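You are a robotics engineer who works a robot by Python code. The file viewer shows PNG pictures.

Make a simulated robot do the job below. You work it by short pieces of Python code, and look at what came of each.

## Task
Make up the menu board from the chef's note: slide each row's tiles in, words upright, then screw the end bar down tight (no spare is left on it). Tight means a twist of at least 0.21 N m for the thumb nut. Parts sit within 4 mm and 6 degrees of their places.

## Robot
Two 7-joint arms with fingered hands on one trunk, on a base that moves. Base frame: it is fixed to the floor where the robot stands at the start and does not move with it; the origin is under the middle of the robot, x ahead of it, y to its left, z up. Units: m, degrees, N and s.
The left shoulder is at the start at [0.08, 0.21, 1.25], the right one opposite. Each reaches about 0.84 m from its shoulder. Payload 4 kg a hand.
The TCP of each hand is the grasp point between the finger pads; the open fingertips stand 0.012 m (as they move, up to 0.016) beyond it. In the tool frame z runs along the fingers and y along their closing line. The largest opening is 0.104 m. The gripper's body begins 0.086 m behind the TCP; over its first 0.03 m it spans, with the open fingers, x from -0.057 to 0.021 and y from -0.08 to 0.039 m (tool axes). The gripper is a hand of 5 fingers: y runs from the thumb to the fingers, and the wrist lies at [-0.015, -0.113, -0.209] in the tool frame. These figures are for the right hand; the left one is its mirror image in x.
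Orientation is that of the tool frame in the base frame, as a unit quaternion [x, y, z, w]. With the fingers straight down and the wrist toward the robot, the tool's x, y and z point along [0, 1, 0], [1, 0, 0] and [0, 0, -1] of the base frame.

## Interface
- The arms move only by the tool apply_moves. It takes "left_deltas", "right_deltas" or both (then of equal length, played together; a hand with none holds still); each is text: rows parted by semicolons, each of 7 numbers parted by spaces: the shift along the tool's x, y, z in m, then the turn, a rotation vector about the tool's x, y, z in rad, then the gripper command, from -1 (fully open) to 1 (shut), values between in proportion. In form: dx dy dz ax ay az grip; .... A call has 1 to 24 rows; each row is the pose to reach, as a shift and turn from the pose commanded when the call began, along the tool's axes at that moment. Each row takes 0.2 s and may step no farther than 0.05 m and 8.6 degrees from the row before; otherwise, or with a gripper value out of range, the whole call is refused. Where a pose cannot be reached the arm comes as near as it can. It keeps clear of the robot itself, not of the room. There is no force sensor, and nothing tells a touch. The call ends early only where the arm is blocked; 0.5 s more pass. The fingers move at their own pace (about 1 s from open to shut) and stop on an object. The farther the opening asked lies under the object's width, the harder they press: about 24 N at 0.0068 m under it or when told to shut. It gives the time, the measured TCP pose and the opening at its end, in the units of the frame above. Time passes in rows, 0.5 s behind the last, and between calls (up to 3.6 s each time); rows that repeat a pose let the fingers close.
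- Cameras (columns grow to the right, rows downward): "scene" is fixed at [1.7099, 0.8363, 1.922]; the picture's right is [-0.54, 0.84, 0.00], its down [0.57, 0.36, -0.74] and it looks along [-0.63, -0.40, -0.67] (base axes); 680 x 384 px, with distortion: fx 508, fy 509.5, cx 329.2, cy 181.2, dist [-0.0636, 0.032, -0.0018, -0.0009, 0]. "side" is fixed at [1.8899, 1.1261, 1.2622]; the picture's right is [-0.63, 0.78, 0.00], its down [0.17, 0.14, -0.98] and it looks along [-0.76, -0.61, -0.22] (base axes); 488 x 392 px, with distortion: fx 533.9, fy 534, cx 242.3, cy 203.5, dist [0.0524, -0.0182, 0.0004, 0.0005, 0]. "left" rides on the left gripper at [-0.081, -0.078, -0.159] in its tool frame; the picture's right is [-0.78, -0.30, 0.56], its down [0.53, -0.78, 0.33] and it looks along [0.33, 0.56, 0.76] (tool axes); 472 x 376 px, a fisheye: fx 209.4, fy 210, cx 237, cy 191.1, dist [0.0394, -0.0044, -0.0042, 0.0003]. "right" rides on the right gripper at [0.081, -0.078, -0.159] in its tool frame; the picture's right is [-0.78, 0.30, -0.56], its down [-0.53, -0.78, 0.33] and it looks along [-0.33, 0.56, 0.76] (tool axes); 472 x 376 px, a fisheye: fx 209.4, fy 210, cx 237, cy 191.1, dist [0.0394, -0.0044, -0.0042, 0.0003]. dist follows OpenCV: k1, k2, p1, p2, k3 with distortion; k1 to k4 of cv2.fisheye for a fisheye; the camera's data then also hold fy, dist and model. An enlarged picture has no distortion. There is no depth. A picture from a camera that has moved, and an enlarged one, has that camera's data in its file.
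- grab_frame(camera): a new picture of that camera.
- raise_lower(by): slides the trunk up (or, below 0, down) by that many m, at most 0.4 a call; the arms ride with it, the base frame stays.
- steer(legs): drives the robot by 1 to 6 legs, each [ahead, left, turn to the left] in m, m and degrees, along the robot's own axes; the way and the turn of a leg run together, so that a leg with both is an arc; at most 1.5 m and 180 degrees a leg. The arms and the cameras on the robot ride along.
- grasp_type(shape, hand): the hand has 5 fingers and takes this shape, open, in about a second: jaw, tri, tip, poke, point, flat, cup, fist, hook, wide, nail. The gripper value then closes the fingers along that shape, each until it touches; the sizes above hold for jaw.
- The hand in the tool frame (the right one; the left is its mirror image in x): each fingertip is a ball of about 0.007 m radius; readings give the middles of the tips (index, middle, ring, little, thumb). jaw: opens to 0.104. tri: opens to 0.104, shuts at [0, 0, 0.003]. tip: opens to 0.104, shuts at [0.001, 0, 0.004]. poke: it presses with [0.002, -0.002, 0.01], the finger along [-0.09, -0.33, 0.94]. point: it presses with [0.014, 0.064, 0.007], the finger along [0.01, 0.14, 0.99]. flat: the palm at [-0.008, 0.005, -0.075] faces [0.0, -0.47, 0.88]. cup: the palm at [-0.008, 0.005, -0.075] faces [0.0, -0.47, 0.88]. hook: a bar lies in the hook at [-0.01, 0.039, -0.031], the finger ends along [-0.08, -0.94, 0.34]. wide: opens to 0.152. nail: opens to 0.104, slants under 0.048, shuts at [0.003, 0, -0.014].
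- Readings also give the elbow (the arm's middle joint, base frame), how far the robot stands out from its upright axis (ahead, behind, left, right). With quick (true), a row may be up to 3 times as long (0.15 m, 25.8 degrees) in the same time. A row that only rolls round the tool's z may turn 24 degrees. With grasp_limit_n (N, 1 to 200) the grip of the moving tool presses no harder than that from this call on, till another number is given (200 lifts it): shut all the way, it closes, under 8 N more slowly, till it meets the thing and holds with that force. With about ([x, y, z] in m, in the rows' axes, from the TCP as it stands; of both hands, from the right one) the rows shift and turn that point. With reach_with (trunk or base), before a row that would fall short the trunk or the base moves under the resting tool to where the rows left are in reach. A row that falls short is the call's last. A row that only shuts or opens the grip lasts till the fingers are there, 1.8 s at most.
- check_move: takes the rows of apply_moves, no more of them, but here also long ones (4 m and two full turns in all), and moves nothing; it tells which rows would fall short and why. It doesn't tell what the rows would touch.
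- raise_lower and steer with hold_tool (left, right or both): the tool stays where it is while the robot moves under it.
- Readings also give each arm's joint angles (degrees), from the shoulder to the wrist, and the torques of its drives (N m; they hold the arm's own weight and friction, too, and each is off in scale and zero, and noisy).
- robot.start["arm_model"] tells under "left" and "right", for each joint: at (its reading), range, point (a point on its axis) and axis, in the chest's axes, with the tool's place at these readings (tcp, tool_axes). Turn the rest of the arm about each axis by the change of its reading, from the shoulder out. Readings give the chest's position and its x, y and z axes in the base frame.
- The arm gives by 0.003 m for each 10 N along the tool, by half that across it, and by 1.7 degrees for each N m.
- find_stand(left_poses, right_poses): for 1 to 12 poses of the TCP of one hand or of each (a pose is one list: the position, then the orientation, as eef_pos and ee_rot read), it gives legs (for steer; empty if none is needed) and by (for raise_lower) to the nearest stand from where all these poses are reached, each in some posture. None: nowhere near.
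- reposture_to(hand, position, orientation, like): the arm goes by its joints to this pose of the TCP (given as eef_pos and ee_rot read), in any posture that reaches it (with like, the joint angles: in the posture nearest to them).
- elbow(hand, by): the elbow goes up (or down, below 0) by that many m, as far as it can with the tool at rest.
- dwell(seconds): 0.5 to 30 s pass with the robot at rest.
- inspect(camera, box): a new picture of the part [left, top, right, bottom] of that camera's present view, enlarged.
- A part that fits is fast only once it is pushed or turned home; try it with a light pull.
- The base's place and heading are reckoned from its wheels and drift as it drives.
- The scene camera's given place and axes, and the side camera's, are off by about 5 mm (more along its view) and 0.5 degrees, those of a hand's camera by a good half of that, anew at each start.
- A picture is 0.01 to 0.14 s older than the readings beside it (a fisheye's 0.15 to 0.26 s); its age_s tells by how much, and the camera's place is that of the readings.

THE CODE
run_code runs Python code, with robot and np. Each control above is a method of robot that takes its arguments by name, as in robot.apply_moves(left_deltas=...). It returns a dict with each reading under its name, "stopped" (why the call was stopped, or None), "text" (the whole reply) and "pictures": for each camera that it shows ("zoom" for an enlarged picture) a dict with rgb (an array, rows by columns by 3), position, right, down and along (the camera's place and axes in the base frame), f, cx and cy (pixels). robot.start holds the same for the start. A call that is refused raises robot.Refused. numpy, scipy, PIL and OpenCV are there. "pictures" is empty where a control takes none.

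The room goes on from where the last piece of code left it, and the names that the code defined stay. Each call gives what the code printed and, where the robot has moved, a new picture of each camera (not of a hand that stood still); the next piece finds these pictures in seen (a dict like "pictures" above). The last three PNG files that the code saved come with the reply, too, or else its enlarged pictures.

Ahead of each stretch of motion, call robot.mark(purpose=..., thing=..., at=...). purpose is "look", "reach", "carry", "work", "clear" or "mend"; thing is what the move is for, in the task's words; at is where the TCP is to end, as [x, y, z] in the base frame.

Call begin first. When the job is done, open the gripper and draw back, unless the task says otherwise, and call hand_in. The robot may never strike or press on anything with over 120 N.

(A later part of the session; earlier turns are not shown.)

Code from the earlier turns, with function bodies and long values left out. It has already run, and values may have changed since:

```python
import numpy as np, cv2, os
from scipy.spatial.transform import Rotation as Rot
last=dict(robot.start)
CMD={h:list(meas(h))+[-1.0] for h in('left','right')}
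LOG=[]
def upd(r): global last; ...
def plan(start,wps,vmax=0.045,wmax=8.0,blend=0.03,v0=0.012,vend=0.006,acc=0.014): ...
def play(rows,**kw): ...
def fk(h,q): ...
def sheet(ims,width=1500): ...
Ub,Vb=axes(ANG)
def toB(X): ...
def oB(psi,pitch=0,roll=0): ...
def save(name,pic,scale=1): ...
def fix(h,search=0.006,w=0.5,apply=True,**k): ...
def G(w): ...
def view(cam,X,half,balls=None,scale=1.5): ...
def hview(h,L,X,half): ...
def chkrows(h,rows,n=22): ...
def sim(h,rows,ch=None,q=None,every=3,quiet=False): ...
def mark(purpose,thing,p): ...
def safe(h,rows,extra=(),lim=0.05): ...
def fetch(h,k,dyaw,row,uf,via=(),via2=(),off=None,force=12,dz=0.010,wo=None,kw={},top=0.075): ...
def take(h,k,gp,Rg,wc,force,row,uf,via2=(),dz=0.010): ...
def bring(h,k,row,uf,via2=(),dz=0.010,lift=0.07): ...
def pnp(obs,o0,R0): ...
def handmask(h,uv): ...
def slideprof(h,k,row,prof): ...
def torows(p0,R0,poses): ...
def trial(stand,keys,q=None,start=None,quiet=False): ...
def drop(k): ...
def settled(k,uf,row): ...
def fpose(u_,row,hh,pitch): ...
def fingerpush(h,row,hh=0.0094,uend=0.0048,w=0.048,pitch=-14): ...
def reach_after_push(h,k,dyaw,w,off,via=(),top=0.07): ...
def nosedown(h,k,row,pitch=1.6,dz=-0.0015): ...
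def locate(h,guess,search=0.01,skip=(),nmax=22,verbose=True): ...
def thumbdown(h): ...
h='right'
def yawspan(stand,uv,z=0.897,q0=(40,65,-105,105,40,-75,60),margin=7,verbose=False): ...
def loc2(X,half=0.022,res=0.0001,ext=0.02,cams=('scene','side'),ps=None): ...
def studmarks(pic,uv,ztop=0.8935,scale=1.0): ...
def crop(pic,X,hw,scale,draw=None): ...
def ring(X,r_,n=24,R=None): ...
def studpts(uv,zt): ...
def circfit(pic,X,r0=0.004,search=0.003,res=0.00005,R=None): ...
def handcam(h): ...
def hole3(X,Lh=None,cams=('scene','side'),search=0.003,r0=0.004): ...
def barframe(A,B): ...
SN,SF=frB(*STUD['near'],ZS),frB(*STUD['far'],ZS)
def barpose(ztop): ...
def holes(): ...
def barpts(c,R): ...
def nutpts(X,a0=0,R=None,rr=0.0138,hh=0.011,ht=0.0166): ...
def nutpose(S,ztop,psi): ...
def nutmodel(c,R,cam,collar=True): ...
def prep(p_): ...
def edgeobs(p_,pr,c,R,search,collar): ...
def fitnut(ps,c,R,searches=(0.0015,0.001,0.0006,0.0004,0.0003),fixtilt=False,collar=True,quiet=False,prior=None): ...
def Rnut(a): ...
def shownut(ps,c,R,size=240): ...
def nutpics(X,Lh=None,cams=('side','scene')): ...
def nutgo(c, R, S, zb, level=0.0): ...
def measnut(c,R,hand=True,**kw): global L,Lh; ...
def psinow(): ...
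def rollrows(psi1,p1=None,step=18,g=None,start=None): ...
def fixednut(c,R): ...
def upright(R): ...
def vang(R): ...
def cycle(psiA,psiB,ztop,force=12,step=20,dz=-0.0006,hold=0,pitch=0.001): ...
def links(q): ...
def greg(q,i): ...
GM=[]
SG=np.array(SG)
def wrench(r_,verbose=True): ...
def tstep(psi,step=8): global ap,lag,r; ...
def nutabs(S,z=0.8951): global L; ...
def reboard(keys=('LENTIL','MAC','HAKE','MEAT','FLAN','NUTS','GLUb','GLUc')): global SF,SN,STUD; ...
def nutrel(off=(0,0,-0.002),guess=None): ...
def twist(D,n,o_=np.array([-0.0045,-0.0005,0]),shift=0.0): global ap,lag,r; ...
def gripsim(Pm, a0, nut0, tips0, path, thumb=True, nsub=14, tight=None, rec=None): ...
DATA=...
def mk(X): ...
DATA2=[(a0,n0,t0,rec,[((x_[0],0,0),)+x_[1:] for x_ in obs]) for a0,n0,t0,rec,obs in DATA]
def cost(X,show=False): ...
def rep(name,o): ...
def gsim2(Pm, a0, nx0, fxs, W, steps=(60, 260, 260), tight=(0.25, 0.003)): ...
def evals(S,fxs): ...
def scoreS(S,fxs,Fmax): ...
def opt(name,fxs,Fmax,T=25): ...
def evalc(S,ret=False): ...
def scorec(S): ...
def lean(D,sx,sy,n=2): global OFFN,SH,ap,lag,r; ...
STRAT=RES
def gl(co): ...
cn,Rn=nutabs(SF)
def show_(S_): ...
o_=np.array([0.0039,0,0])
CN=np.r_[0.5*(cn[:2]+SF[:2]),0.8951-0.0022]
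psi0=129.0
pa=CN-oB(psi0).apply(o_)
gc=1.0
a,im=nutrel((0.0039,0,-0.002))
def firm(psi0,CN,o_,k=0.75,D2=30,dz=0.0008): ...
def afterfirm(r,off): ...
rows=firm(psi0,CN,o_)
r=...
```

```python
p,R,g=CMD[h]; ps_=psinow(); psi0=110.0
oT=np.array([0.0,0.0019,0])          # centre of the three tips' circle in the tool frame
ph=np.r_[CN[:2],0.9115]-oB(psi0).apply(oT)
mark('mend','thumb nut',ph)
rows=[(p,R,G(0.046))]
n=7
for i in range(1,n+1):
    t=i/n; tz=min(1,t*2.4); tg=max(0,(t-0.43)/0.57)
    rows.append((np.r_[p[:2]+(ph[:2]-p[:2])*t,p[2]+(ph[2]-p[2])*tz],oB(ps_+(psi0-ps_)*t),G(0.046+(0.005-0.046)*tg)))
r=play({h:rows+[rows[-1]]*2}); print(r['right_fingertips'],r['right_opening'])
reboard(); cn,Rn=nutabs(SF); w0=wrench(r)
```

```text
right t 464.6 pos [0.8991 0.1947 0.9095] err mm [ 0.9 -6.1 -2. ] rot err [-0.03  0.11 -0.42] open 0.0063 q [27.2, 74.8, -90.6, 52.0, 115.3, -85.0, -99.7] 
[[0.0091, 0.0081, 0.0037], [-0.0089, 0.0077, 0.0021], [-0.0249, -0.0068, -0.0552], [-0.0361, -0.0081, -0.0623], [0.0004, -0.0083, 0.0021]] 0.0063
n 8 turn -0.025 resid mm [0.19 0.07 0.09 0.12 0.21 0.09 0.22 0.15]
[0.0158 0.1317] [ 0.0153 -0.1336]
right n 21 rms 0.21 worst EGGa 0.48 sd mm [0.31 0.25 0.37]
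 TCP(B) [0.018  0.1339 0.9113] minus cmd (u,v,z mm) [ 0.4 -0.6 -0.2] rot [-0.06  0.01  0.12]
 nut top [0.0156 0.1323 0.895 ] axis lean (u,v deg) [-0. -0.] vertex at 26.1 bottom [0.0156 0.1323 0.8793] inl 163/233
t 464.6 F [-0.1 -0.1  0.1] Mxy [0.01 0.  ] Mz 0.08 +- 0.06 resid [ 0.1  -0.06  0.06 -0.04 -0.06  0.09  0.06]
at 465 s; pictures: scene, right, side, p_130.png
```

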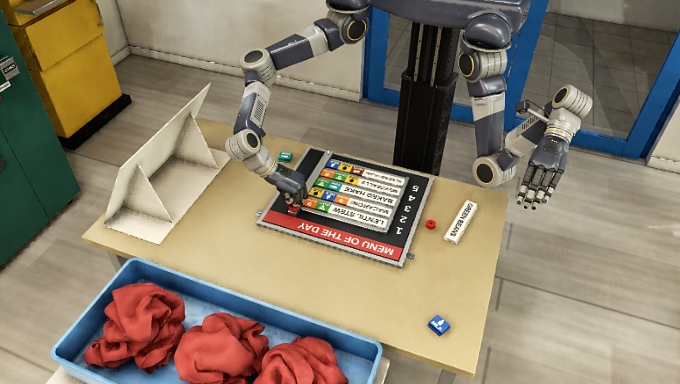

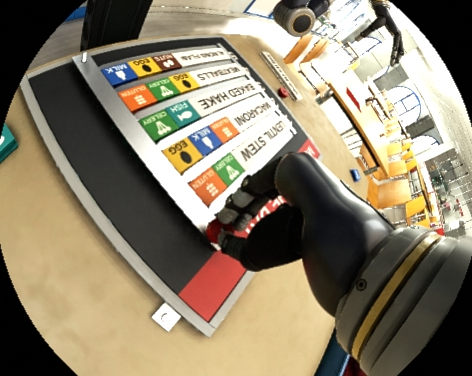

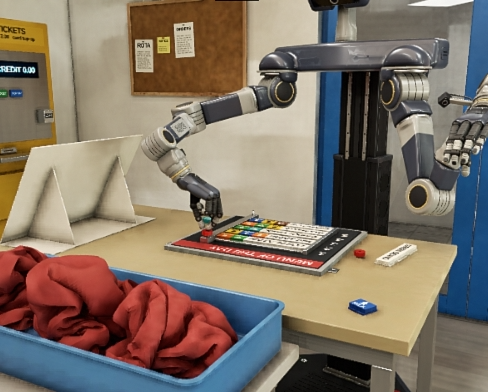

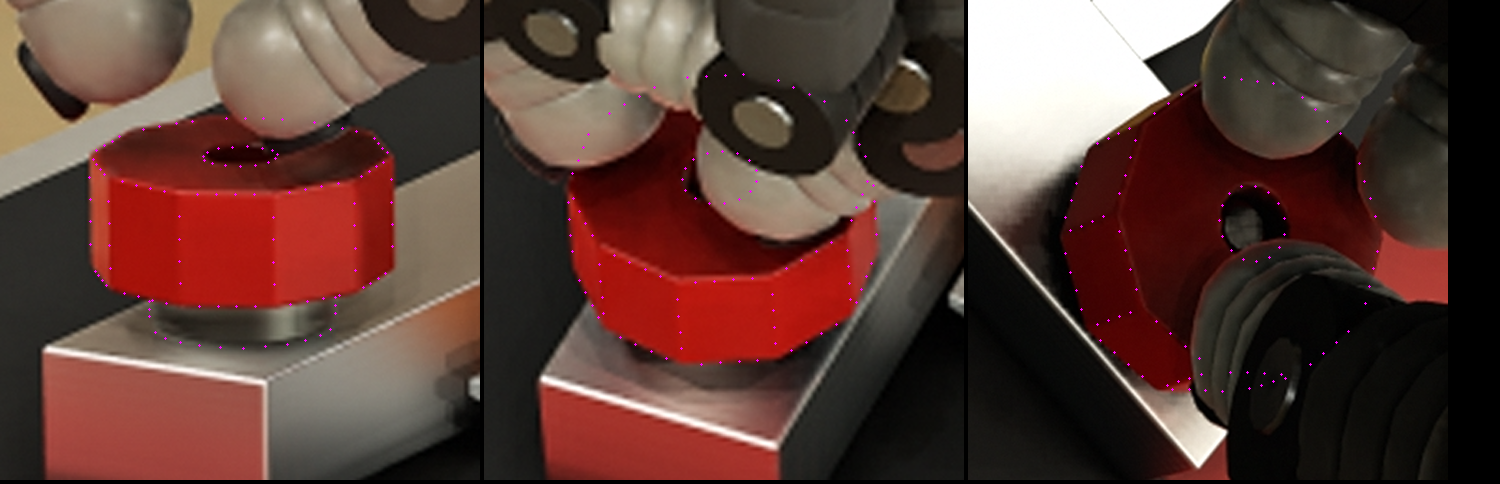

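```python
fix(h,w=1.0); oT=np.array([0.0002,0.0023,0])
CN=np.r_[0.5*(cn[:2]+SF[:2]),0.0]; g=CMD[h][2]
def topat(psi,z): 
    R=oB(psi); return (np.r_[CN[:2],z]-R.apply(oT),R,g)
mark('work','thumb nut',topat(psi0,0.9055)[0])
r=play({h:[topat(psi0,z) for z in(0.908,0.904,0.900,0.897)]}); print(r['right_fingertips'],r['right_opening']); w=wrench(r)
def toplook():
    global cn,Rn
    X_=np.r_[CN[:2],0.895]; Lx=fix(h,apply=False); ps=nutpics(X_,Lx); best=None
    for a in(0,9,18,27):
        f=fitnut(ps,X_,Rnut(a),fixtilt=True,quiet=True)
        if best is None or f[2]>best[2]: best=f
    cn,Rn,_=fitnut(ps,best[0],best[1],searches=(0.0004,0.0003),fixtilt=True)
    save('p',sheet([view('side',X_+[0,0,0.008],0.03)['rgb'],view('scene',X_+[0,0,0.008],0.04)['rgb']]+shownut(ps,cn,Rn)[2:]))
toplook()
```

```text
right n 21 rms 0.21 worst EGGa 0.48 sd mm [0.31 0.25 0.37]
 TCP(B) [0.018  0.1339 0.9113] minus cmd (u,v,z mm) [ 0.4 -0.6 -0.2] rot [-0.06  0.01  0.12]
right t 465.9 pos [0.897  0.1962 0.9043] err mm [ 0.3 -4.1  7.3] rot err [-0.03  0.11 -0.42] open 0.0047 q [26.5, 74.2, -91.4, 50.6, 115.7, -84.4, -100.7] 
[[0.0076, 0.0064, 0.0027], [-0.0087, 0.0072, 0.0032], [-0.0249, -0.0068, -0.0552], [-0.0366, -0.0084, -0.0612], [-0.0002, -0.0111, 0.0031]] 0.0047
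t 465.9 F [-4.8 -1.4 22.6] Mxy [-0.03  0.02] Mz -0.06 +- 0.06 resid [-0.5  -6.67 -4.99 -2.8  -2.53  1.82 -0.43]
right n 21 rms 0.19 worst EGGa 0.42 sd mm [0.3  0.24 0.35]
 TCP(B) [0.0164 0.132  0.9066] minus cmd (u,v,z mm) [-1.4 -1.   9.6] rot [-0.06 -0.08  0.05]
 nut top [0.0156 0.1323 0.8948] axis lean (u,v deg) [0. 0.] vertex at 25.8 bottom [0.0156 0.1323 0.8791] inl 142/196
at 466 s; pictures: scene, right, side, p_131.png
```

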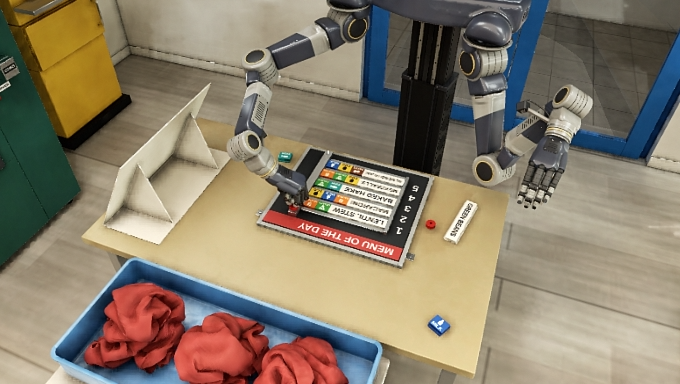

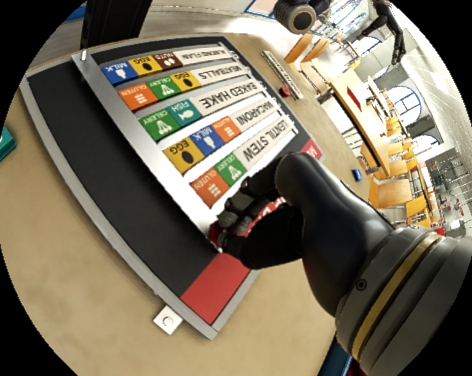

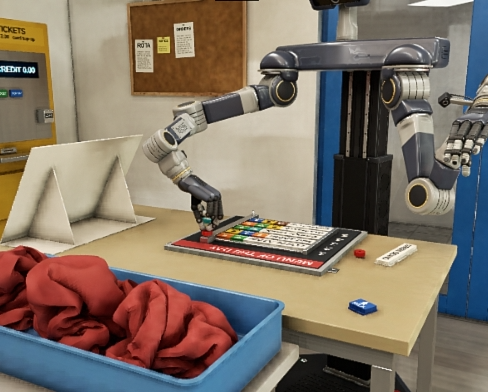

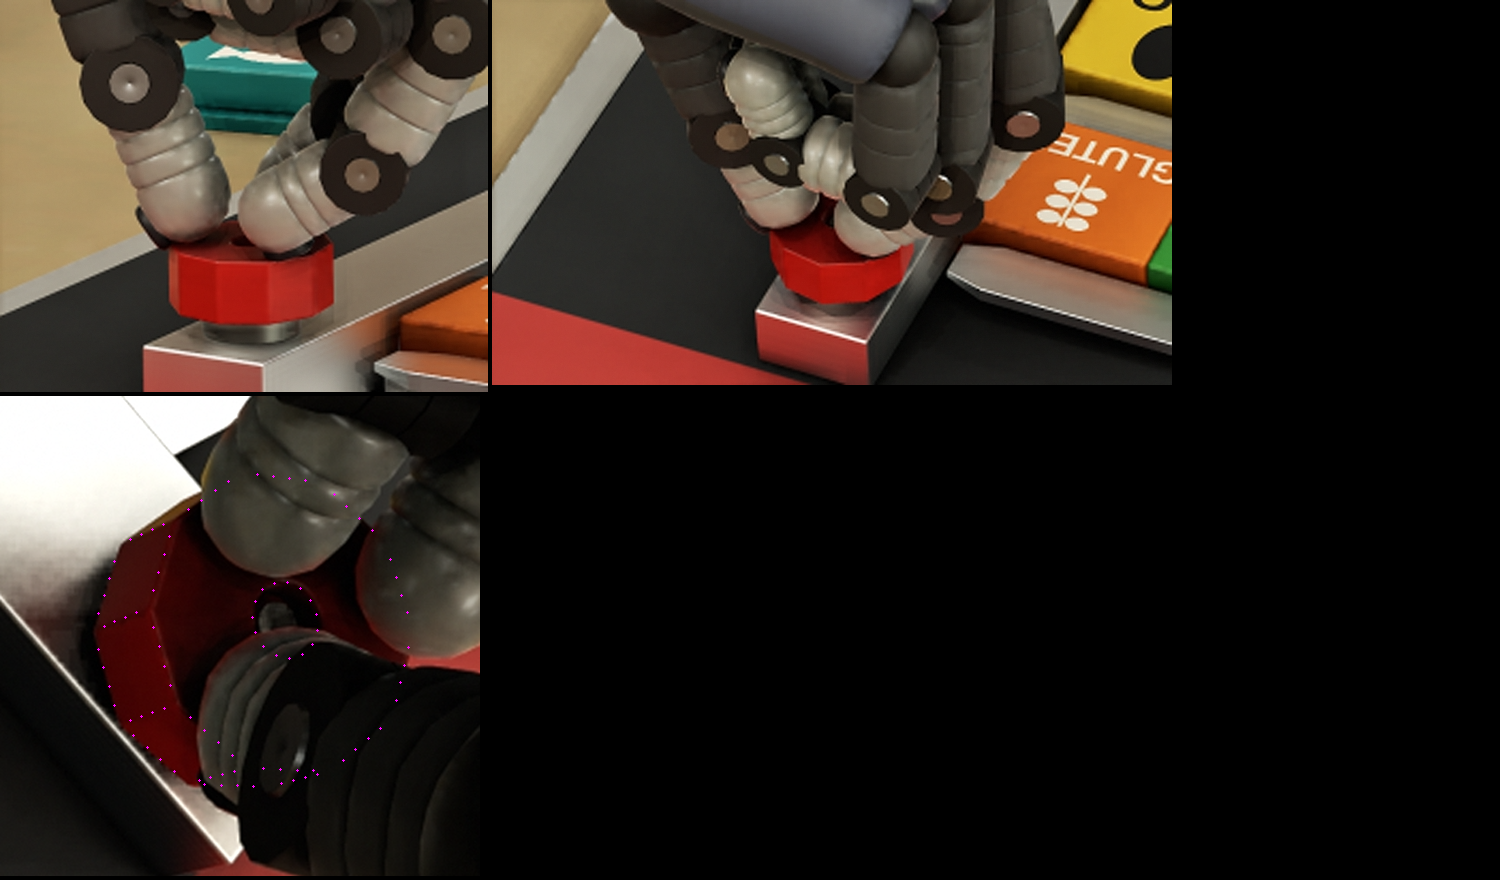

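```python
oT=np.array([0.0,0.0012,0]); CN[:2]=CN[:2]-0.0012*Vb[:2]
rows=[topat(psi0,0.8935),topat(psi0-4,0.891)]+[topat(psi0-4-8*i,0.891) for i in range(1,8)]
r=play({h:rows}); print(r['right_fingertips'],r['right_opening']); w=wrench(r); toplook()
```

```text
right t 468.3 pos [0.8948 0.1993 0.9028] err mm [ 1.2 -1.6 11.8] rot err [ 0.44 -0.59 -0.59] open 0.0062 q [46.8, 77.1, -104.0, 85.7, 94.7, -40.4, -27.8] 
[[0.0078, 0.0046, 0.0023], [-0.0085, 0.0081, 0.0021], [-0.0251, -0.0071, -0.0626], [-0.0356, -0.0068, -0.0677], [-0.0034, -0.011, 0.0031]] 0.0062
t 468.3 F [-4.8  2.1 29. ] Mxy [ 0.   -0.02] Mz 0.14 +- 0.07 resid [ 0.72 -4.9  -9.43 -4.71 -2.04 -1.76 -0.3 ]
right n 15 rms 0.22 worst MILKc 0.45 sd mm [0.38 0.23 0.41]
 TCP(B) [0.0128 0.1302 0.9054] minus cmd (u,v,z mm) [-3.8  0.1 14.4] rot [0.85 0.08 0.51]
 nut top [0.0157 0.1324 0.8947] axis lean (u,v deg) [ 0. -0.] vertex at 26.1 bottom [0.0157 0.1324 0.879 ] inl 135/194
at 468 s; pictures: scene, right, side, p_132.png
```

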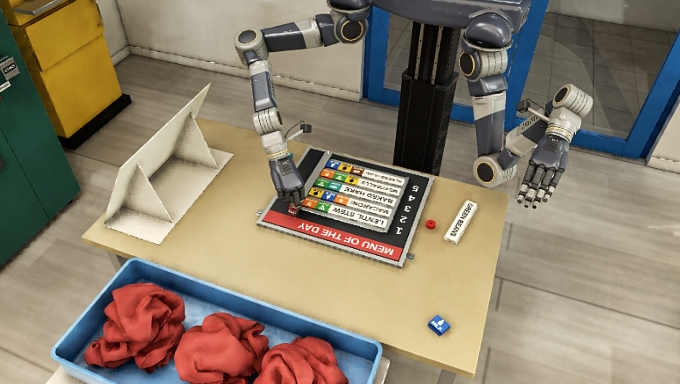

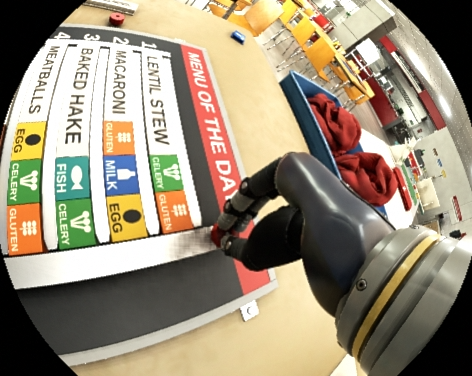

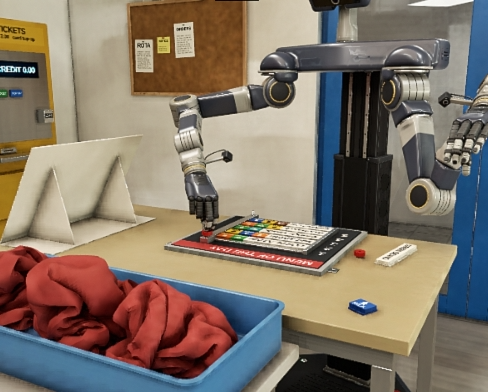

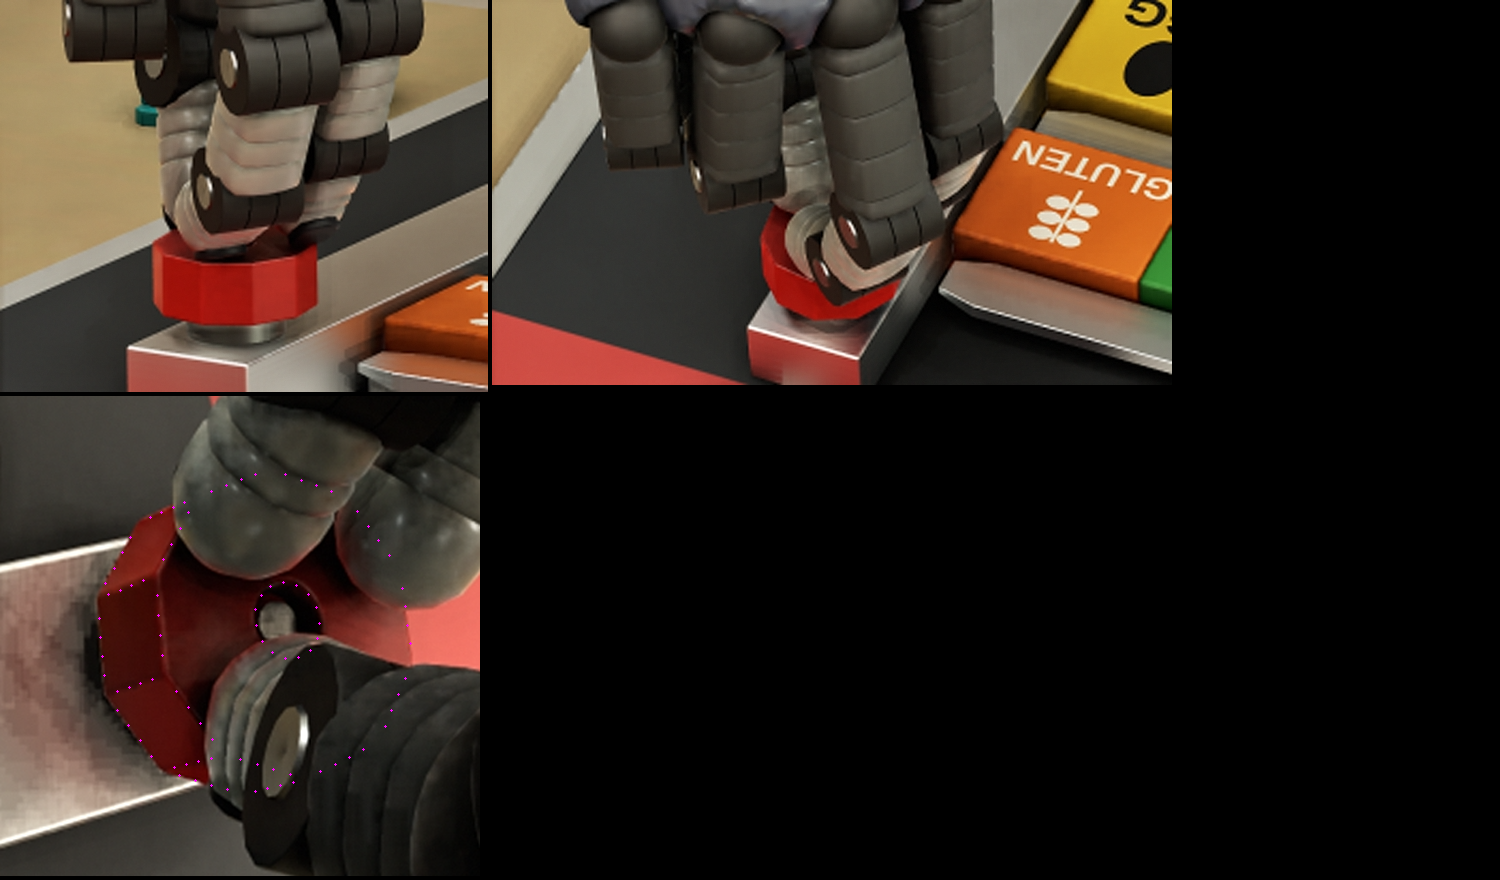

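```python
print(DATA); print(DATA2)
for l in LOG:
    if 385<l['time'] and 'right_joint torques' in l:
        R_=Rot.from_quat(l['right_ee_rot']); y=R_.apply([0,1,0]); w_=wrench(l,False); t_=np.array(l['right_fingertips'])*1000
        print('%.1f %s psi %6.1f op %.4f z %.4f F %s Mz %5.2f'%(l['time'],l['right_shape'],np.degrees(np.arctan2(-y@Ub,y@Vb)),l['right_opening'],l['right_eef_pos'][2],w_[:3].round(0),w_[5]),t_[0],t_[1],t_[4])
```

```text
[(9.6, (0.2, 0.3), [(8.8, 15.5), (-9.2, 16.3), (1.1, -17.9)], [9, -9, 0.3], [(20, (10.3, 14.4), (-8.5, 16.6), (-4.3, -16.7), -3.4, 1.4, 0.2)]), (1.3, (0.8, -0.8), [(10, 14.8), (-9, 16.4), (0.3, -18.6)], [9, -9, 0.3], [(13.5, (10.1, 14.3), (-7.8, 16.4), (-4, -18.1), -2.4, 0, 0.07), (21.5, (10.3, 13.7), (-8.9, 15.6), (-3.4, -18.2), -2.7, 0.5, 0.2), (27, (10.3, 13.7), (-7.7, 17.2), (-2.4, -17.9), -4.5, 0.3, 0.22), (33.5, (9.4, 12.6), (-7.7, 17.2), (5.5, -17.4), -6, -0.7, 0.18)]), (23.7, (0.2, -3.0), [(9.1, 13.8), (-9, 14.2), (0.8, -20.5)], [9, -9, 0.3], [(40, (10.3, 11.9), (-5.2, 14.3), (-10.5, -16.8), -1.6, -0.5, 0.2)]), (17.8, (-4.3, -0.6), [(5.8, 14.3), (-11.1, 16.7), (0.1, -18.8)], [6, -11.2, 0.1], [(0.01, (5.8, 14.3), (-11.1, 16.7), (0.1, -18.8), -0.8, -0.1, -0.03), (25.5, (6.7, 11.0), (-11.2, 17.6), (-2.7, -18.4), -6.6, 2.1, 0.225)])]
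[(9.6, (0.2, 0.3), [(8.8, 15.5), (-9.2, 16.3), (1.1, -17.9)], [9, -9, 0.3], [((20, 0, 0), (10.3, 14.4), (-8.5, 16.6), (-4.3, -16.7), -3.4, 1.4, 0.2)]), (1.3, (0.8, -0.8), [(10, 14.8), (-9, 16.4), (0.3, -18.6)], [9, -9, 0.3], [((13.5, 0, 0), (10.1, 14.3), (-7.8, 16.4), (-4, -18.1), -2.4, 0, 0.07), ((21.5, 0, 0), (10.3, 13.7), (-8.9, 15.6), (-3.4, -18.2), -2.7, 0.5, 0.2), ((27, 0, 0), (10.3, 13.7), (-7.7, 17.2), (-2.4, -17.9), -4.5, 0.3, 0.22), ((33.5, 0, 0), (9.4, 12.6), (-7.7, 17.2), (5.5, -17.4), -6, -0.7, 0.18)]), (23.7, (0.2, -3.0), [(9.1, 13.8), (-9, 14.2), (0.8, -20.5)], [9, -9, 0.3], [((40, 0, 0), (10.3, 11.9), (-5.2, 14.3), (-10.5, -16.8), -1.6, -0.5, 0.2)]), (17.8, (-4.3, -0.6), [(5.8, 14.3), (-11.1, 16.7), (0.1, -18.8)], [6, -11.2, 0.1], [((0.01, 0, 0), (5.8, 14.3), (-11.1, 16.7), (0.1, -18.8), -0.8, -0.1, -0.03), ((25.5, 0, 0), (6.7, 11.0), (-11.2, 17.6), (-2.7, -18.4), -6.6, 2.1, 0.225), ((25.5, 0, -5), (6.5, 11.1), (-11.4, 18.9), (-0.9, -15.3), -6.0, -2.8, 0.2)])]
388.9 tri psi  131.6 op 0.0196 z 0.8950 F [-0. -1. -1.] Mz -0.03 [ 9.5 15.5  3.8] [-7.7 17.2  4.1] [ -0.2 -19.1   2.5]
392.1 tri psi  -84.7 op 0.0197 z 0.8946 F [-1.  0.  1.] Mz  0.01 [ 9.  15.1  3.9] [-8.7 16.1  3. ] [ -0.2 -19.1   2.5]
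397.3 tri psi  131.5 op 0.0202 z 0.8949 F [-1. -1. -1.] Mz -0.02 [ 9.3 15.9  3.8] [-9.  17.1  4.1] [ -0.1 -18.2   2.7]
400.4 tri psi  -84.5 op 0.0201 z 0.8939 F [-2.  1.  2.] Mz  0.04 [ 9.3 15.9  3.8] [-10.8  16.3   3.3] [ -1.5 -18.1   2. ]
406.6 tri psi  131.6 op 0.0218 z 0.8936 F [ 1. -2. -2.] Mz -0.01 [ 8.9 16.5  3.5] [-8.8 16.9  3.2] [  0.1 -17.8   2.2]
409.7 tri psi  -84.6 op 0.0201 z 0.8933 F [-1.  1.  2.] Mz -0.08 [ 9.3 16.3  3.6] [-9.2 15.6  3.3] [  0.5 -18.3   2.7]
415.3 tri psi  131.4 op 0.0189 z 0.8930 F [ 0. -1. -2.] Mz  0.08 [ 9.4 14.9  3.9] [-8.8 17.9  3.7] [ -0.1 -17.9   1.5]
417.2 tri psi   23.8 op 0.0168 z 0.8923 F [-3. -1.  1.] Mz  0.15 [ 9.4 14.9  3.9] [-9.2 16.3  3.6] [  0.5 -18.6   3.3]
418.3 tri psi   -3.5 op 0.0173 z 0.8923 F [-3.  1. -0.] Mz  0.05 [11.6 14.9  3.5] [-9.2 16.3  3.6] [  0.5 -18.6   3.3]
419.4 tri psi  -30.6 op 0.0176 z 0.8925 F [-4.  1. -1.] Mz  0.10 [ 8.3 14.9  3.8] [-9.2 16.3  3.6] [  0.  -18.    3.3]
420.5 tri psi  -57.7 op 0.0172 z 0.8931 F [-4.  3.  1.] Mz  0.10 [ 8.7 14.4  4.3] [-9.2 16.3  3.6] [ -0.9 -18.1   1.9]
421.6 tri psi  -84.5 op 0.0171 z 0.8926 F [-5.  2.  1.] Mz  0.15 [ 8.7 14.4  4.3] [-9.2 16.3  3.6] [ -3.2 -18.    1.6]
426.4 tri psi   81.3 op 0.0188 z 0.8926 F [ 0. -0.  0.] Mz -0.01 [ 8.8 15.5  4. ] [-9.2 16.3  3.6] [  1.1 -17.9   3. ]
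427.5 tri psi   59.8 op 0.0180 z 0.8938 F [-4.  1.  2.] Mz  0.12 [10.3 14.4  3.3] [-8.5 16.6  4.1] [ -4.5 -16.6   1.4]
428.6 tri psi   40.1 op 0.0175 z 0.8926 F [-3.  2.  1.] Mz  0.28 [10.3 14.4  3.3] [-8.5 16.6  4.1] [ -4.  -16.7   2. ]
429.7 tri psi   20.0 op 0.0153 z 0.8921 F [-9. -9. -3.] Mz  0.14 [7.  9.3 1.8] [-8.2 13.2  2.8] [12.5  2.2 -3.9]
430.8 tri psi   -0.3 op 0.0134 z 0.8951 F [-13.  -9.   1.] Mz  0.05 [ 7.9 10.9  2.7] [-9.1 16.2  5.2] [10.6 -3.  -1.5]
432.0 tri psi   -0.6 op 0.0440 z 0.8914 F [-0. -0. -0.] Mz -0.02 [ 8.6 29.1  3.1] [-9.4 29.   3.7] [ -1.  -31.4   3. ]
435.4 tri psi   98.7 op 0.0176 z 0.8908 F [-0. -1. -1.] Mz  0.03 [10.  14.8  3.6] [-9.  16.4  4.1] [  0.3 -18.6   2.7]
436.3 tri psi   84.9 op 0.0174 z 0.8906 F [-2. -0. -1.] Mz  0.07 [10.1 14.3  4. ] [-7.8 16.4  4.2] [ -4.  -18.1   4. ]
437.0 tri psi   76.8 op 0.0159 z 0.8902 F [-3.  1. -1.] Mz  0.20 [10.3 13.7  3.6] [-8.9 15.6  3.6] [ -3.4 -18.2   1.8]
437.7 tri psi   71.1 op 0.0166 z 0.8903 F [-5.  0. -1.] Mz  0.22 [10.3 13.7  3.6] [-7.7 17.2  4.4] [ -2.4 -17.9   2.6]
438.4 tri psi   65.2 op 0.0163 z 0.8907 F [-6. -1. -1.] Mz  0.18 [ 9.4 12.6  3.9] [-7.7 17.2  4.4] [  5.5 -17.4   2.8]
440.4 tri psi   64.6 op 0.0420 z 0.8907 F [0. 0. 0.] Mz  0.07 [ 9.3 28.   5.4] [-7.3 28.4  4.1] [ -0.2 -28.6   3.1]
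443.1 tri psi  110.9 op 0.0179 z 0.8911 F [-0.  0. -0.] Mz -0.01 [ 9.1 13.8  4.4] [-9.  14.2  4.6] [  0.8 -20.5   3. ]
444.2 tri psi   69.7 op 0.0124 z 0.8892 F [-2. -0. -2.] Mz  0.20 [10.3 11.9  4.3] [-5.2 14.3  3.9] [-10.5 -16.8   2. ]
445.7 tri psi   69.2 op 0.0414 z 0.8907 F [ 0. -0.  0.] Mz -0.02 [ 8.6 28.2  4.4] [-9.2 27.8  3.7] [ -1.  -28.1   2.9]
446.6 jaw psi   69.2 op 0.0987 z 0.8897 F [-0.  0.  0.] Mz -0.04 [ 7.2 57.3  3.1] [-10.1  57.4   4.3] [ -0.3 -58.6   2.1]
448.3 jaw psi  116.1 op 0.0366 z 0.8898 F [-0.  0.  0.] Mz  0.08 [ 6.4 25.9  3.9] [-11.4  26.6   3.1] [  0.2 -25.9   3.1]
449.6 jaw psi  115.9 op 0.0182 z 0.8897 F [-1. -0.  1.] Mz -0.06 [ 5.8 14.3  4.3] [-11.1  16.7   4.4] [  0.1 -18.8   2.5]
450.5 jaw psi   90.2 op 0.0149 z 0.8895 F [-7.  2.  0.] Mz  0.21 [ 6.7 11.   4.6] [-11.2  17.6   4.7] [ -2.7 -18.4   2.5]
451.4 jaw psi   90.5 op 0.0126 z 0.8902 F [-6. -3.  1.] Mz  0.23 [ 6.5 11.1  3.4] [-11.4  18.9   5.2] [ -0.9 -15.3   3.1]
452.7 jaw psi   65.4 op 0.0039 z 0.8908 F [-14.  -4.   1.] Mz  0.05 [8.3 3.8 3.8] [-9.8  9.5  2.8] [13.4  2.  -2.8]
453.6 jaw psi   64.7 op 0.0584 z 0.8910 F [ 0.  0. -0.] Mz -0.06 [ 5.9 32.2  3.7] [-10.6  31.2   4. ] [ -0.7 -41.1   3.1]
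454.9 tri psi   65.1 op 0.0943 z 0.8916 F [-0. -0. -0.] Mz -0.02 [ 8.8 57.5  2.7] [-9.  58.9  4.5] [  0.3 -57.6   2.1]
457.8 tri psi  128.9 op 0.0426 z 0.8919 F [-0.  0.  0.] Mz -0.01 [ 8.9 28.7  4.9] [-9.2 28.4  4.3] [  0.  -30.    3.1]
459.6 tri psi  128.7 op 0.0216 z 0.8901 F [ 0. -1.  0.] Mz -0.00 [ 9.4 18.7  3.9] [-8.6 15.3  3.9] [  0.1 -19.7   3.4]
461.3 tri psi   53.2 op 0.0077 z 0.8895 F [10. -9. -4.] Mz -0.08 [11.1 18.4  4.9] [-10.2   2.5  -1.1] [-0.1 -5.3 -0.9]
464.6 tri psi  109.6 op 0.0063 z 0.9095 F [-0. -0.  0.] Mz  0.08 [9.1 8.1 3.7] [-8.9  7.7  2.1] [ 0.4 -8.3  2.1]
465.9 tri psi  109.6 op 0.0047 z 0.9043 F [-5. -1. 23.] Mz -0.06 [7.6 6.4 2.7] [-8.7  7.2  3.2] [ -0.2 -11.1   3.1]
468.3 tri psi   49.4 op 0.0062 z 0.9028 F [-5.  2. 29.] Mz  0.14 [7.8 4.6 2.3] [-8.5  8.1  2.1] [ -3.4 -11.    3.1]
at 468 s; pictures: none, as the robot has not moved
```

```python
print(robot.start['arm_model']['right'])
im=robot.inspect(camera='side',box=[170,150,250,250])['pictures']['zoom']; im2=robot.inspect(camera='scene',box=[255,150,325,225])['pictures']['zoom']
save('p',sheet([im['rgb'],im2['rgb']]))
```

```text
{'at': [-19.7, 65.49, 21.62, 91.51, -23.84, -113.74, -14.23], 'range': [[-107.0, 107.0], [-66.0, 124.0], [-147.0, 147.0], [2.0, 147.0], [-164.0, 164.0], [-115.0, 115.0], [-172.0, 172.0]], 'point': [[0.076, -0.2108, 0.0702], [0.0762, -0.2108, 0.0002], [0.1534, -0.1831, -0.0369], [0.3239, -0.1143, -0.1404], [0.3508, -0.142, -0.0502], [0.445, -0.188, 0.1248], [0.4874, -0.188, 0.0691]], 'axis': [[0.0031, 0.0006, -1.0], [0.3371, -0.9415, 0.0004], [0.8579, 0.307, -0.412], [0.1705, -0.9265, -0.3354], [0.4619, -0.2255, 0.8578], [-0.196, -0.9692, -0.1493], [0.6058, 0.0, -0.7956]], 'slides': [False, False, False, False, False, False, False], 'tcp': [0.5596, -0.173, -0.0839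], 'tool_axes': [[0.0003, 1.0, 0.0003], [1.0, -0.0003, 0.005], [0.005, 0.0003, -1.0]]}
at 468 s; pictures: p_133.png
```

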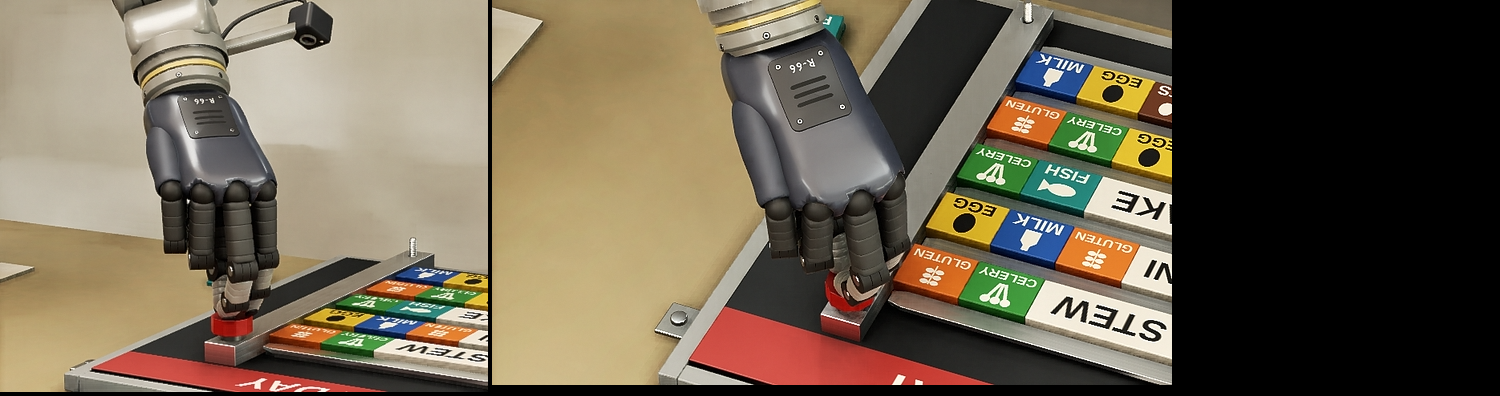

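```python
TH=52
def oT_(psi,th=None): return oB(psi)*Rot.from_euler('y',TH if th is None else th,degrees=True)
print(oT_(0).apply([1,0,0]), oT_(0).apply([0,0,1]))
BALL=np.array([0.001,0,0.0035])      # middle between the two tip balls in the tool frame
def pinchat(psi,zb,g,th=None):
    R=oT_(psi,th); return (np.r_[CN[:2],zb]-R.apply(BALL),R,g)
CN=np.r_[0.5*(cn[:2]+SF[:2]),0]
st=(np.r_[CN[:2],0.925],oB(50),-1)
for pa_,pb_ in((20,-30),(0,-50),(-20,-70)):
    rows=plan(st,[pinchat(pa_,0.92,0),pinchat(pa_,0.891,0)])+[pinchat(x_,0.891,0) for x_ in np.linspace(pa_,pb_,7)]
    o=sim(h,rows,quiet=True); print(pa_,pb_,len(rows),all(x_[3] for x_ in o),'clear',min(x_[0] for x_ in o).round(3))
    for x_ in (o[-7],o[-4],o[-1]): print('   elbow',x_[1].round(2),x_[2].round())
    print(chkrows(h,rows[:24]))
```

```text
[-0.1153  0.6048  0.788 ] [-0.1476  0.7741 -0.6157]
20 -30 18 True clear 0.063
   elbow [ 0.26 -0.2   1.08] [ 49.  60. -91.  60. 128. -59. -26.]
   elbow [ 0.28 -0.27  1.08] [  65.   60. -106.   84.  116.  -26.   -1.]
   elbow [ 0.28 -0.16  1.23] [  47.   87. -141.  100.  141.   33.   21.]
every row is in reach
0 -50 19 False clear 0.074
   elbow [ 0.27 -0.26  1.07] [  63.   57. -100.   80.  117.  -35.   -6.]
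   elbow [ 0.29 -0.18  1.23] [  49.   86. -139.   98.  131.   26.   26.]
   elbow [ 0.28 -0.24  1.09] [  60.   60. -125.  106.  161.   52.  -22.]
every row is in reach
-20 -70 21 True clear 0.082
   elbow [ 0.28 -0.3   1.07] [  71.   57. -111.   95.   61.  -15.   57.]
   elbow [ 0.11 -0.36  0.95] [  98.   18. -114.  106.    6.  -38.   77.]
   elbow [ 0.06 -0.35  0.94] [ 104.    7. -132.  105.  -39.  -57.  117.]
every row is in reach
at 468 s; pictures: scene, side
```

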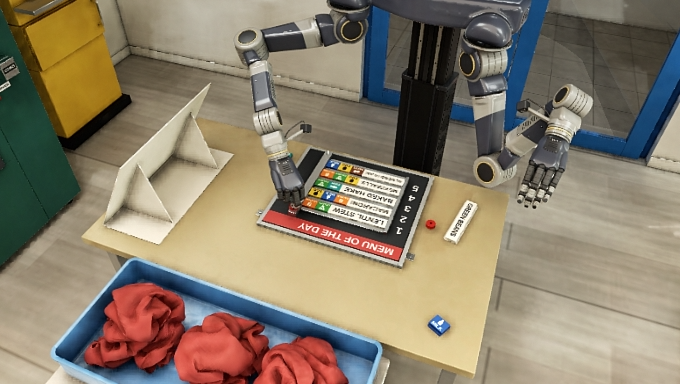

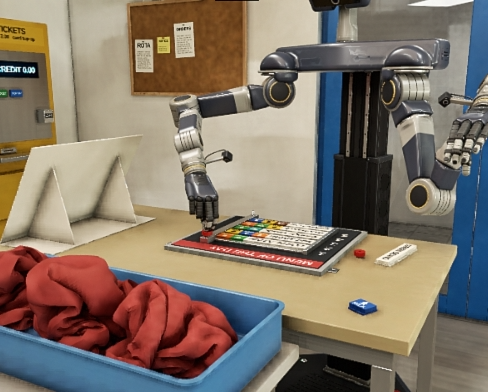

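```python
def oT_(psi,th=None,dl=3.0): return oB(psi)*Rot.from_euler('x',dl,degrees=True)*Rot.from_euler('y',TH if th is None else th,degrees=True)
print('y axis z comp',oT_(22).apply([0,1,0])[2])
psi0=22.0
p,R,g=CMD[h]; pu=p+[0,0,0.039]
tgt=pinchat(psi0,0.903,G(0.046))
rows2=plan((pu,R,-1.0),[pinchat(psi0+6,0.925,G(0.06),TH-12),tgt],v0=0.03,vend=0.008)
print(safe(h,rows2))
```

```text
y axis z comp -0.052335956242943904
9 rows; every row is in reach ; clear 0.060 elbow min z 1.10 end [ 0.26 -0.19  1.1 ] [ 47.  63. -91.  59. 129. -62. -23.] True
True
at 468 s; pictures: scene, side
```

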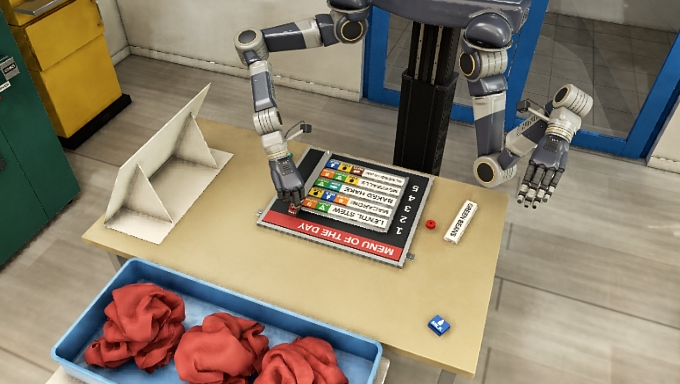

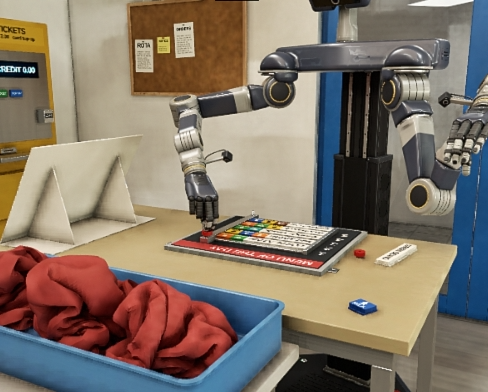

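```python
mark('reach','thumb nut',pinchat(psi0,0.8905,0)[0])
r=play({h:[(p+[0,0,dz_],R,g) for dz_ in(0.012,0.027,0.039)]})
upd(robot.grasp_type(shape='tip',hand='right')); CMD[h][2]=-1.0
rows2=plan(CMD[h],[pinchat(psi0+6,0.925,G(0.06),TH-12),tgt],v0=0.02,vend=0.006,wmax=6.5)
r=play({h:rows2+[rows2[-1]]}); print(r['right_fingertips'],r['right_elbow'])
Lx=fix(h,apply=False)
X_=np.r_[CN[:2],0.9]
save('p',sheet([view('side',X_,0.08)['rgb'],view('scene',X_,0.1)['rgb']]))
```

```text
right t 469.4 pos [0.8954 0.1943 0.9277] err mm [ 1.8 -6.6 -2.3] rot err [-0.39 -0.14 -0.81] open 0.0035 q [47.5, 80.9, -102.4, 88.3, 96.1, -42.9, -25.4] 
right t 473.7 pos [0.9014 0.1924 0.9004] err mm [ 4.1 -7.  -4. ] rot err [-0.13 -0.22 -0.56] open 0.045 q [47.8, 60.4, -90.9, 58.1, 126.8, -61.3, -24.5] 
[[-0.0001, 0.0299, 0.0039], [-0.0087, -0.0037, -0.047], [-0.0247, -0.0069, -0.0551], [-0.0353, -0.0077, -0.0619], [-0.0001, -0.0306, 0.0034]] [0.6187, -0.0982, 1.0982]
right n 22 rms 0.19 worst EGGa 0.39 sd mm [0.29 0.21 0.36]
 TCP(B) [0.0199 0.1339 0.9029] minus cmd (u,v,z mm) [ 1.1  0.6 -1.5] rot [ 0.06 -0.33  0.19]
at 474 s; pictures: scene, right, side, p_134.png
```

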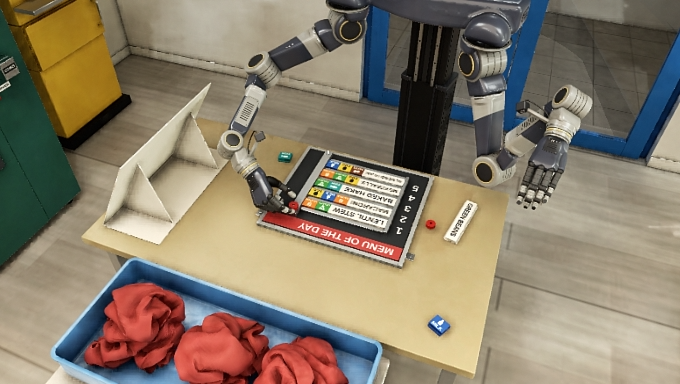

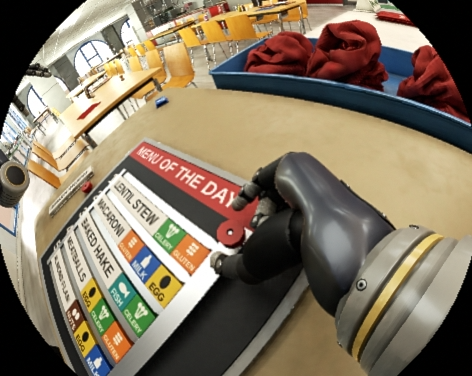

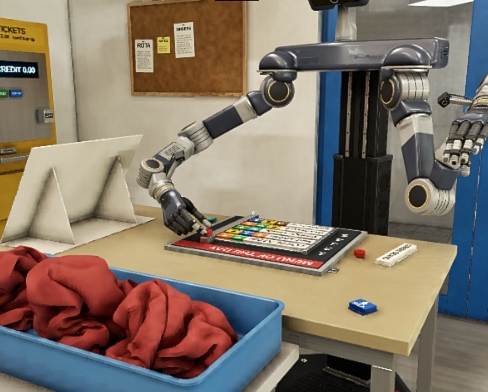

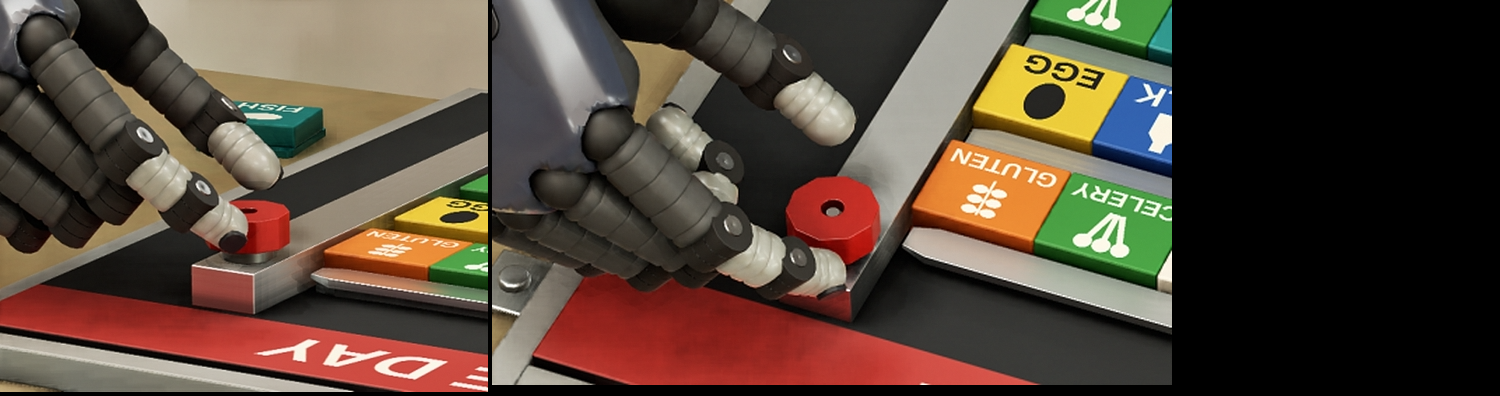

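```python
fix(h,w=1.0); BALL=np.array([0,0,0.0036])
def vwrench(r_,verbose=True,off=None):
    q=np.array(r_['right_joint angles']); e=np.array(r_['right_joint torques'])-[greg(q,i)@GM[i] for i in range(7)]
    p,R,axs,pts=fk('right',q); pc=p+R.apply(BALL) if hasattr(R,'apply') else p+R@BALL
    Jm=np.c_[np.cross(axs,pc-pts),axs]      # chest axes: z up
    Wi=np.diag(1/SG**2); Pr=np.diag(1/np.array([10,10,10,0.08,0.08,1.0])**2); C=np.linalg.inv(Jm.T@Wi@Jm+Pr); w=C@Jm.T@Wi@e
    if verbose: print('t %.1f'%r_['time'],'F(u,v,z)',np.array([w[:3]@Ub,w[:3]@Vb,w[2]]).round(1),'Mxy',w[3:5].round(2),'twist %.2f +- %.2f'%(-w[5],np.sqrt(C[5,5])),'resid',e.round(2))
    return w
vwrench(last)
ZG=0.8905
rows=[pinchat(psi0,z_,G(w_)) for z_,w_ in((0.897,0.042),(0.8925,0.038),(ZG,0.036),(ZG,0.036))]
mark('work','thumb nut',rows[-1][0])
r=play({h:rows+[pinchat(psi0,ZG,1.0)]},grasp_limit_n=40); print(r['right_fingertips']); vwrench(r)
def pinchlook():
    global cn,Rn,Lx
    X_=np.r_[CN[:2],0.895]; Lx=fix(h,apply=False); ps=nutpics(X_,Lx); best=None
    for a in(0,9,18,27):
        f=fitnut(ps,X_,Rnut(a),fixtilt=True,quiet=True)
        if best is None or f[2]>best[2]: best=f
    cn,Rn,_=fitnut(ps,best[0],best[1],searches=(0.0004,0.0003),fixtilt=True)
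    if Lx is not None:
        for nm,i in(('index',0),('thumb',4)):
            d=Lx['p']+Lx['Rt'].apply(last['right_fingertips'][i])-cn; print('  ',nm,'r %.1f angle %.1f below top %.1f'%(np.hypot(d[0],d[1])*1000,np.degrees(np.arctan2(d@Vb,d@Ub)),-d[2]*1000))
    save('p',sheet([view('side',X_,0.035)['rgb'],view('scene',X_,0.045)['rgb']]+shownut(ps,cn,Rn)[2:]))
pinchlook()
```

```text
right n 22 rms 0.19 worst EGGa 0.39 sd mm [0.29 0.21 0.36]
 TCP(B) [0.0199 0.1339 0.9029] minus cmd (u,v,z mm) [ 1.1  0.6 -1.5] rot [ 0.06 -0.32  0.19]
t 473.7 F(u,v,z) [2.9 1.5 1.8] Mxy [-0.04  0.1 ] twist -0.72 +- 0.14 resid [-0.3   4.23  0.28 -0.64 -0.06 -0.21 -0.27]
right t 475.7 pos [0.898  0.1961 0.8907] err mm [ 1.  -3.7 -2. ] rot err [-0.26 -0.03 -0.45] open 0.024 q [47.4, 59.9, -91.9, 57.4, 127.6, -60.7, -25.8] 
[[0.0016, 0.0161, 0.0048], [-0.0086, -0.0042, -0.0485], [-0.0246, -0.0074, -0.0578], [-0.0361, -0.0086, -0.0637], [-0.0002, -0.0181, 0.0027]]
t 475.7 F(u,v,z) [3.7 0.6 2.1] Mxy [-0.05 -0.  ] twist -0.31 +- 0.13 resid [ 1.35  3.77  0.37 -0.31 -0.09  0.09 -0.17]
right n 22 rms 0.20 worst EGGa 0.41 sd mm [0.28 0.2  0.36]
 TCP(B) [0.018  0.1329 0.8934] minus cmd (u,v,z mm) [-0.3 -0.3  0.6] rot [-0.02 -0.34 -0.07]
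 nut top [0.0155 0.1324 0.8949] axis lean (u,v deg) [-0. -0.] vertex at 26.1 bottom [0.0155 0.1324 0.8792] inl 144/206
   index r 15.8 angle 120.2 below top 4.1
   thumb r 18.6 angle -66.6 below top 2.4
at 476 s; pictures: scene, right, side, p_135.png
```

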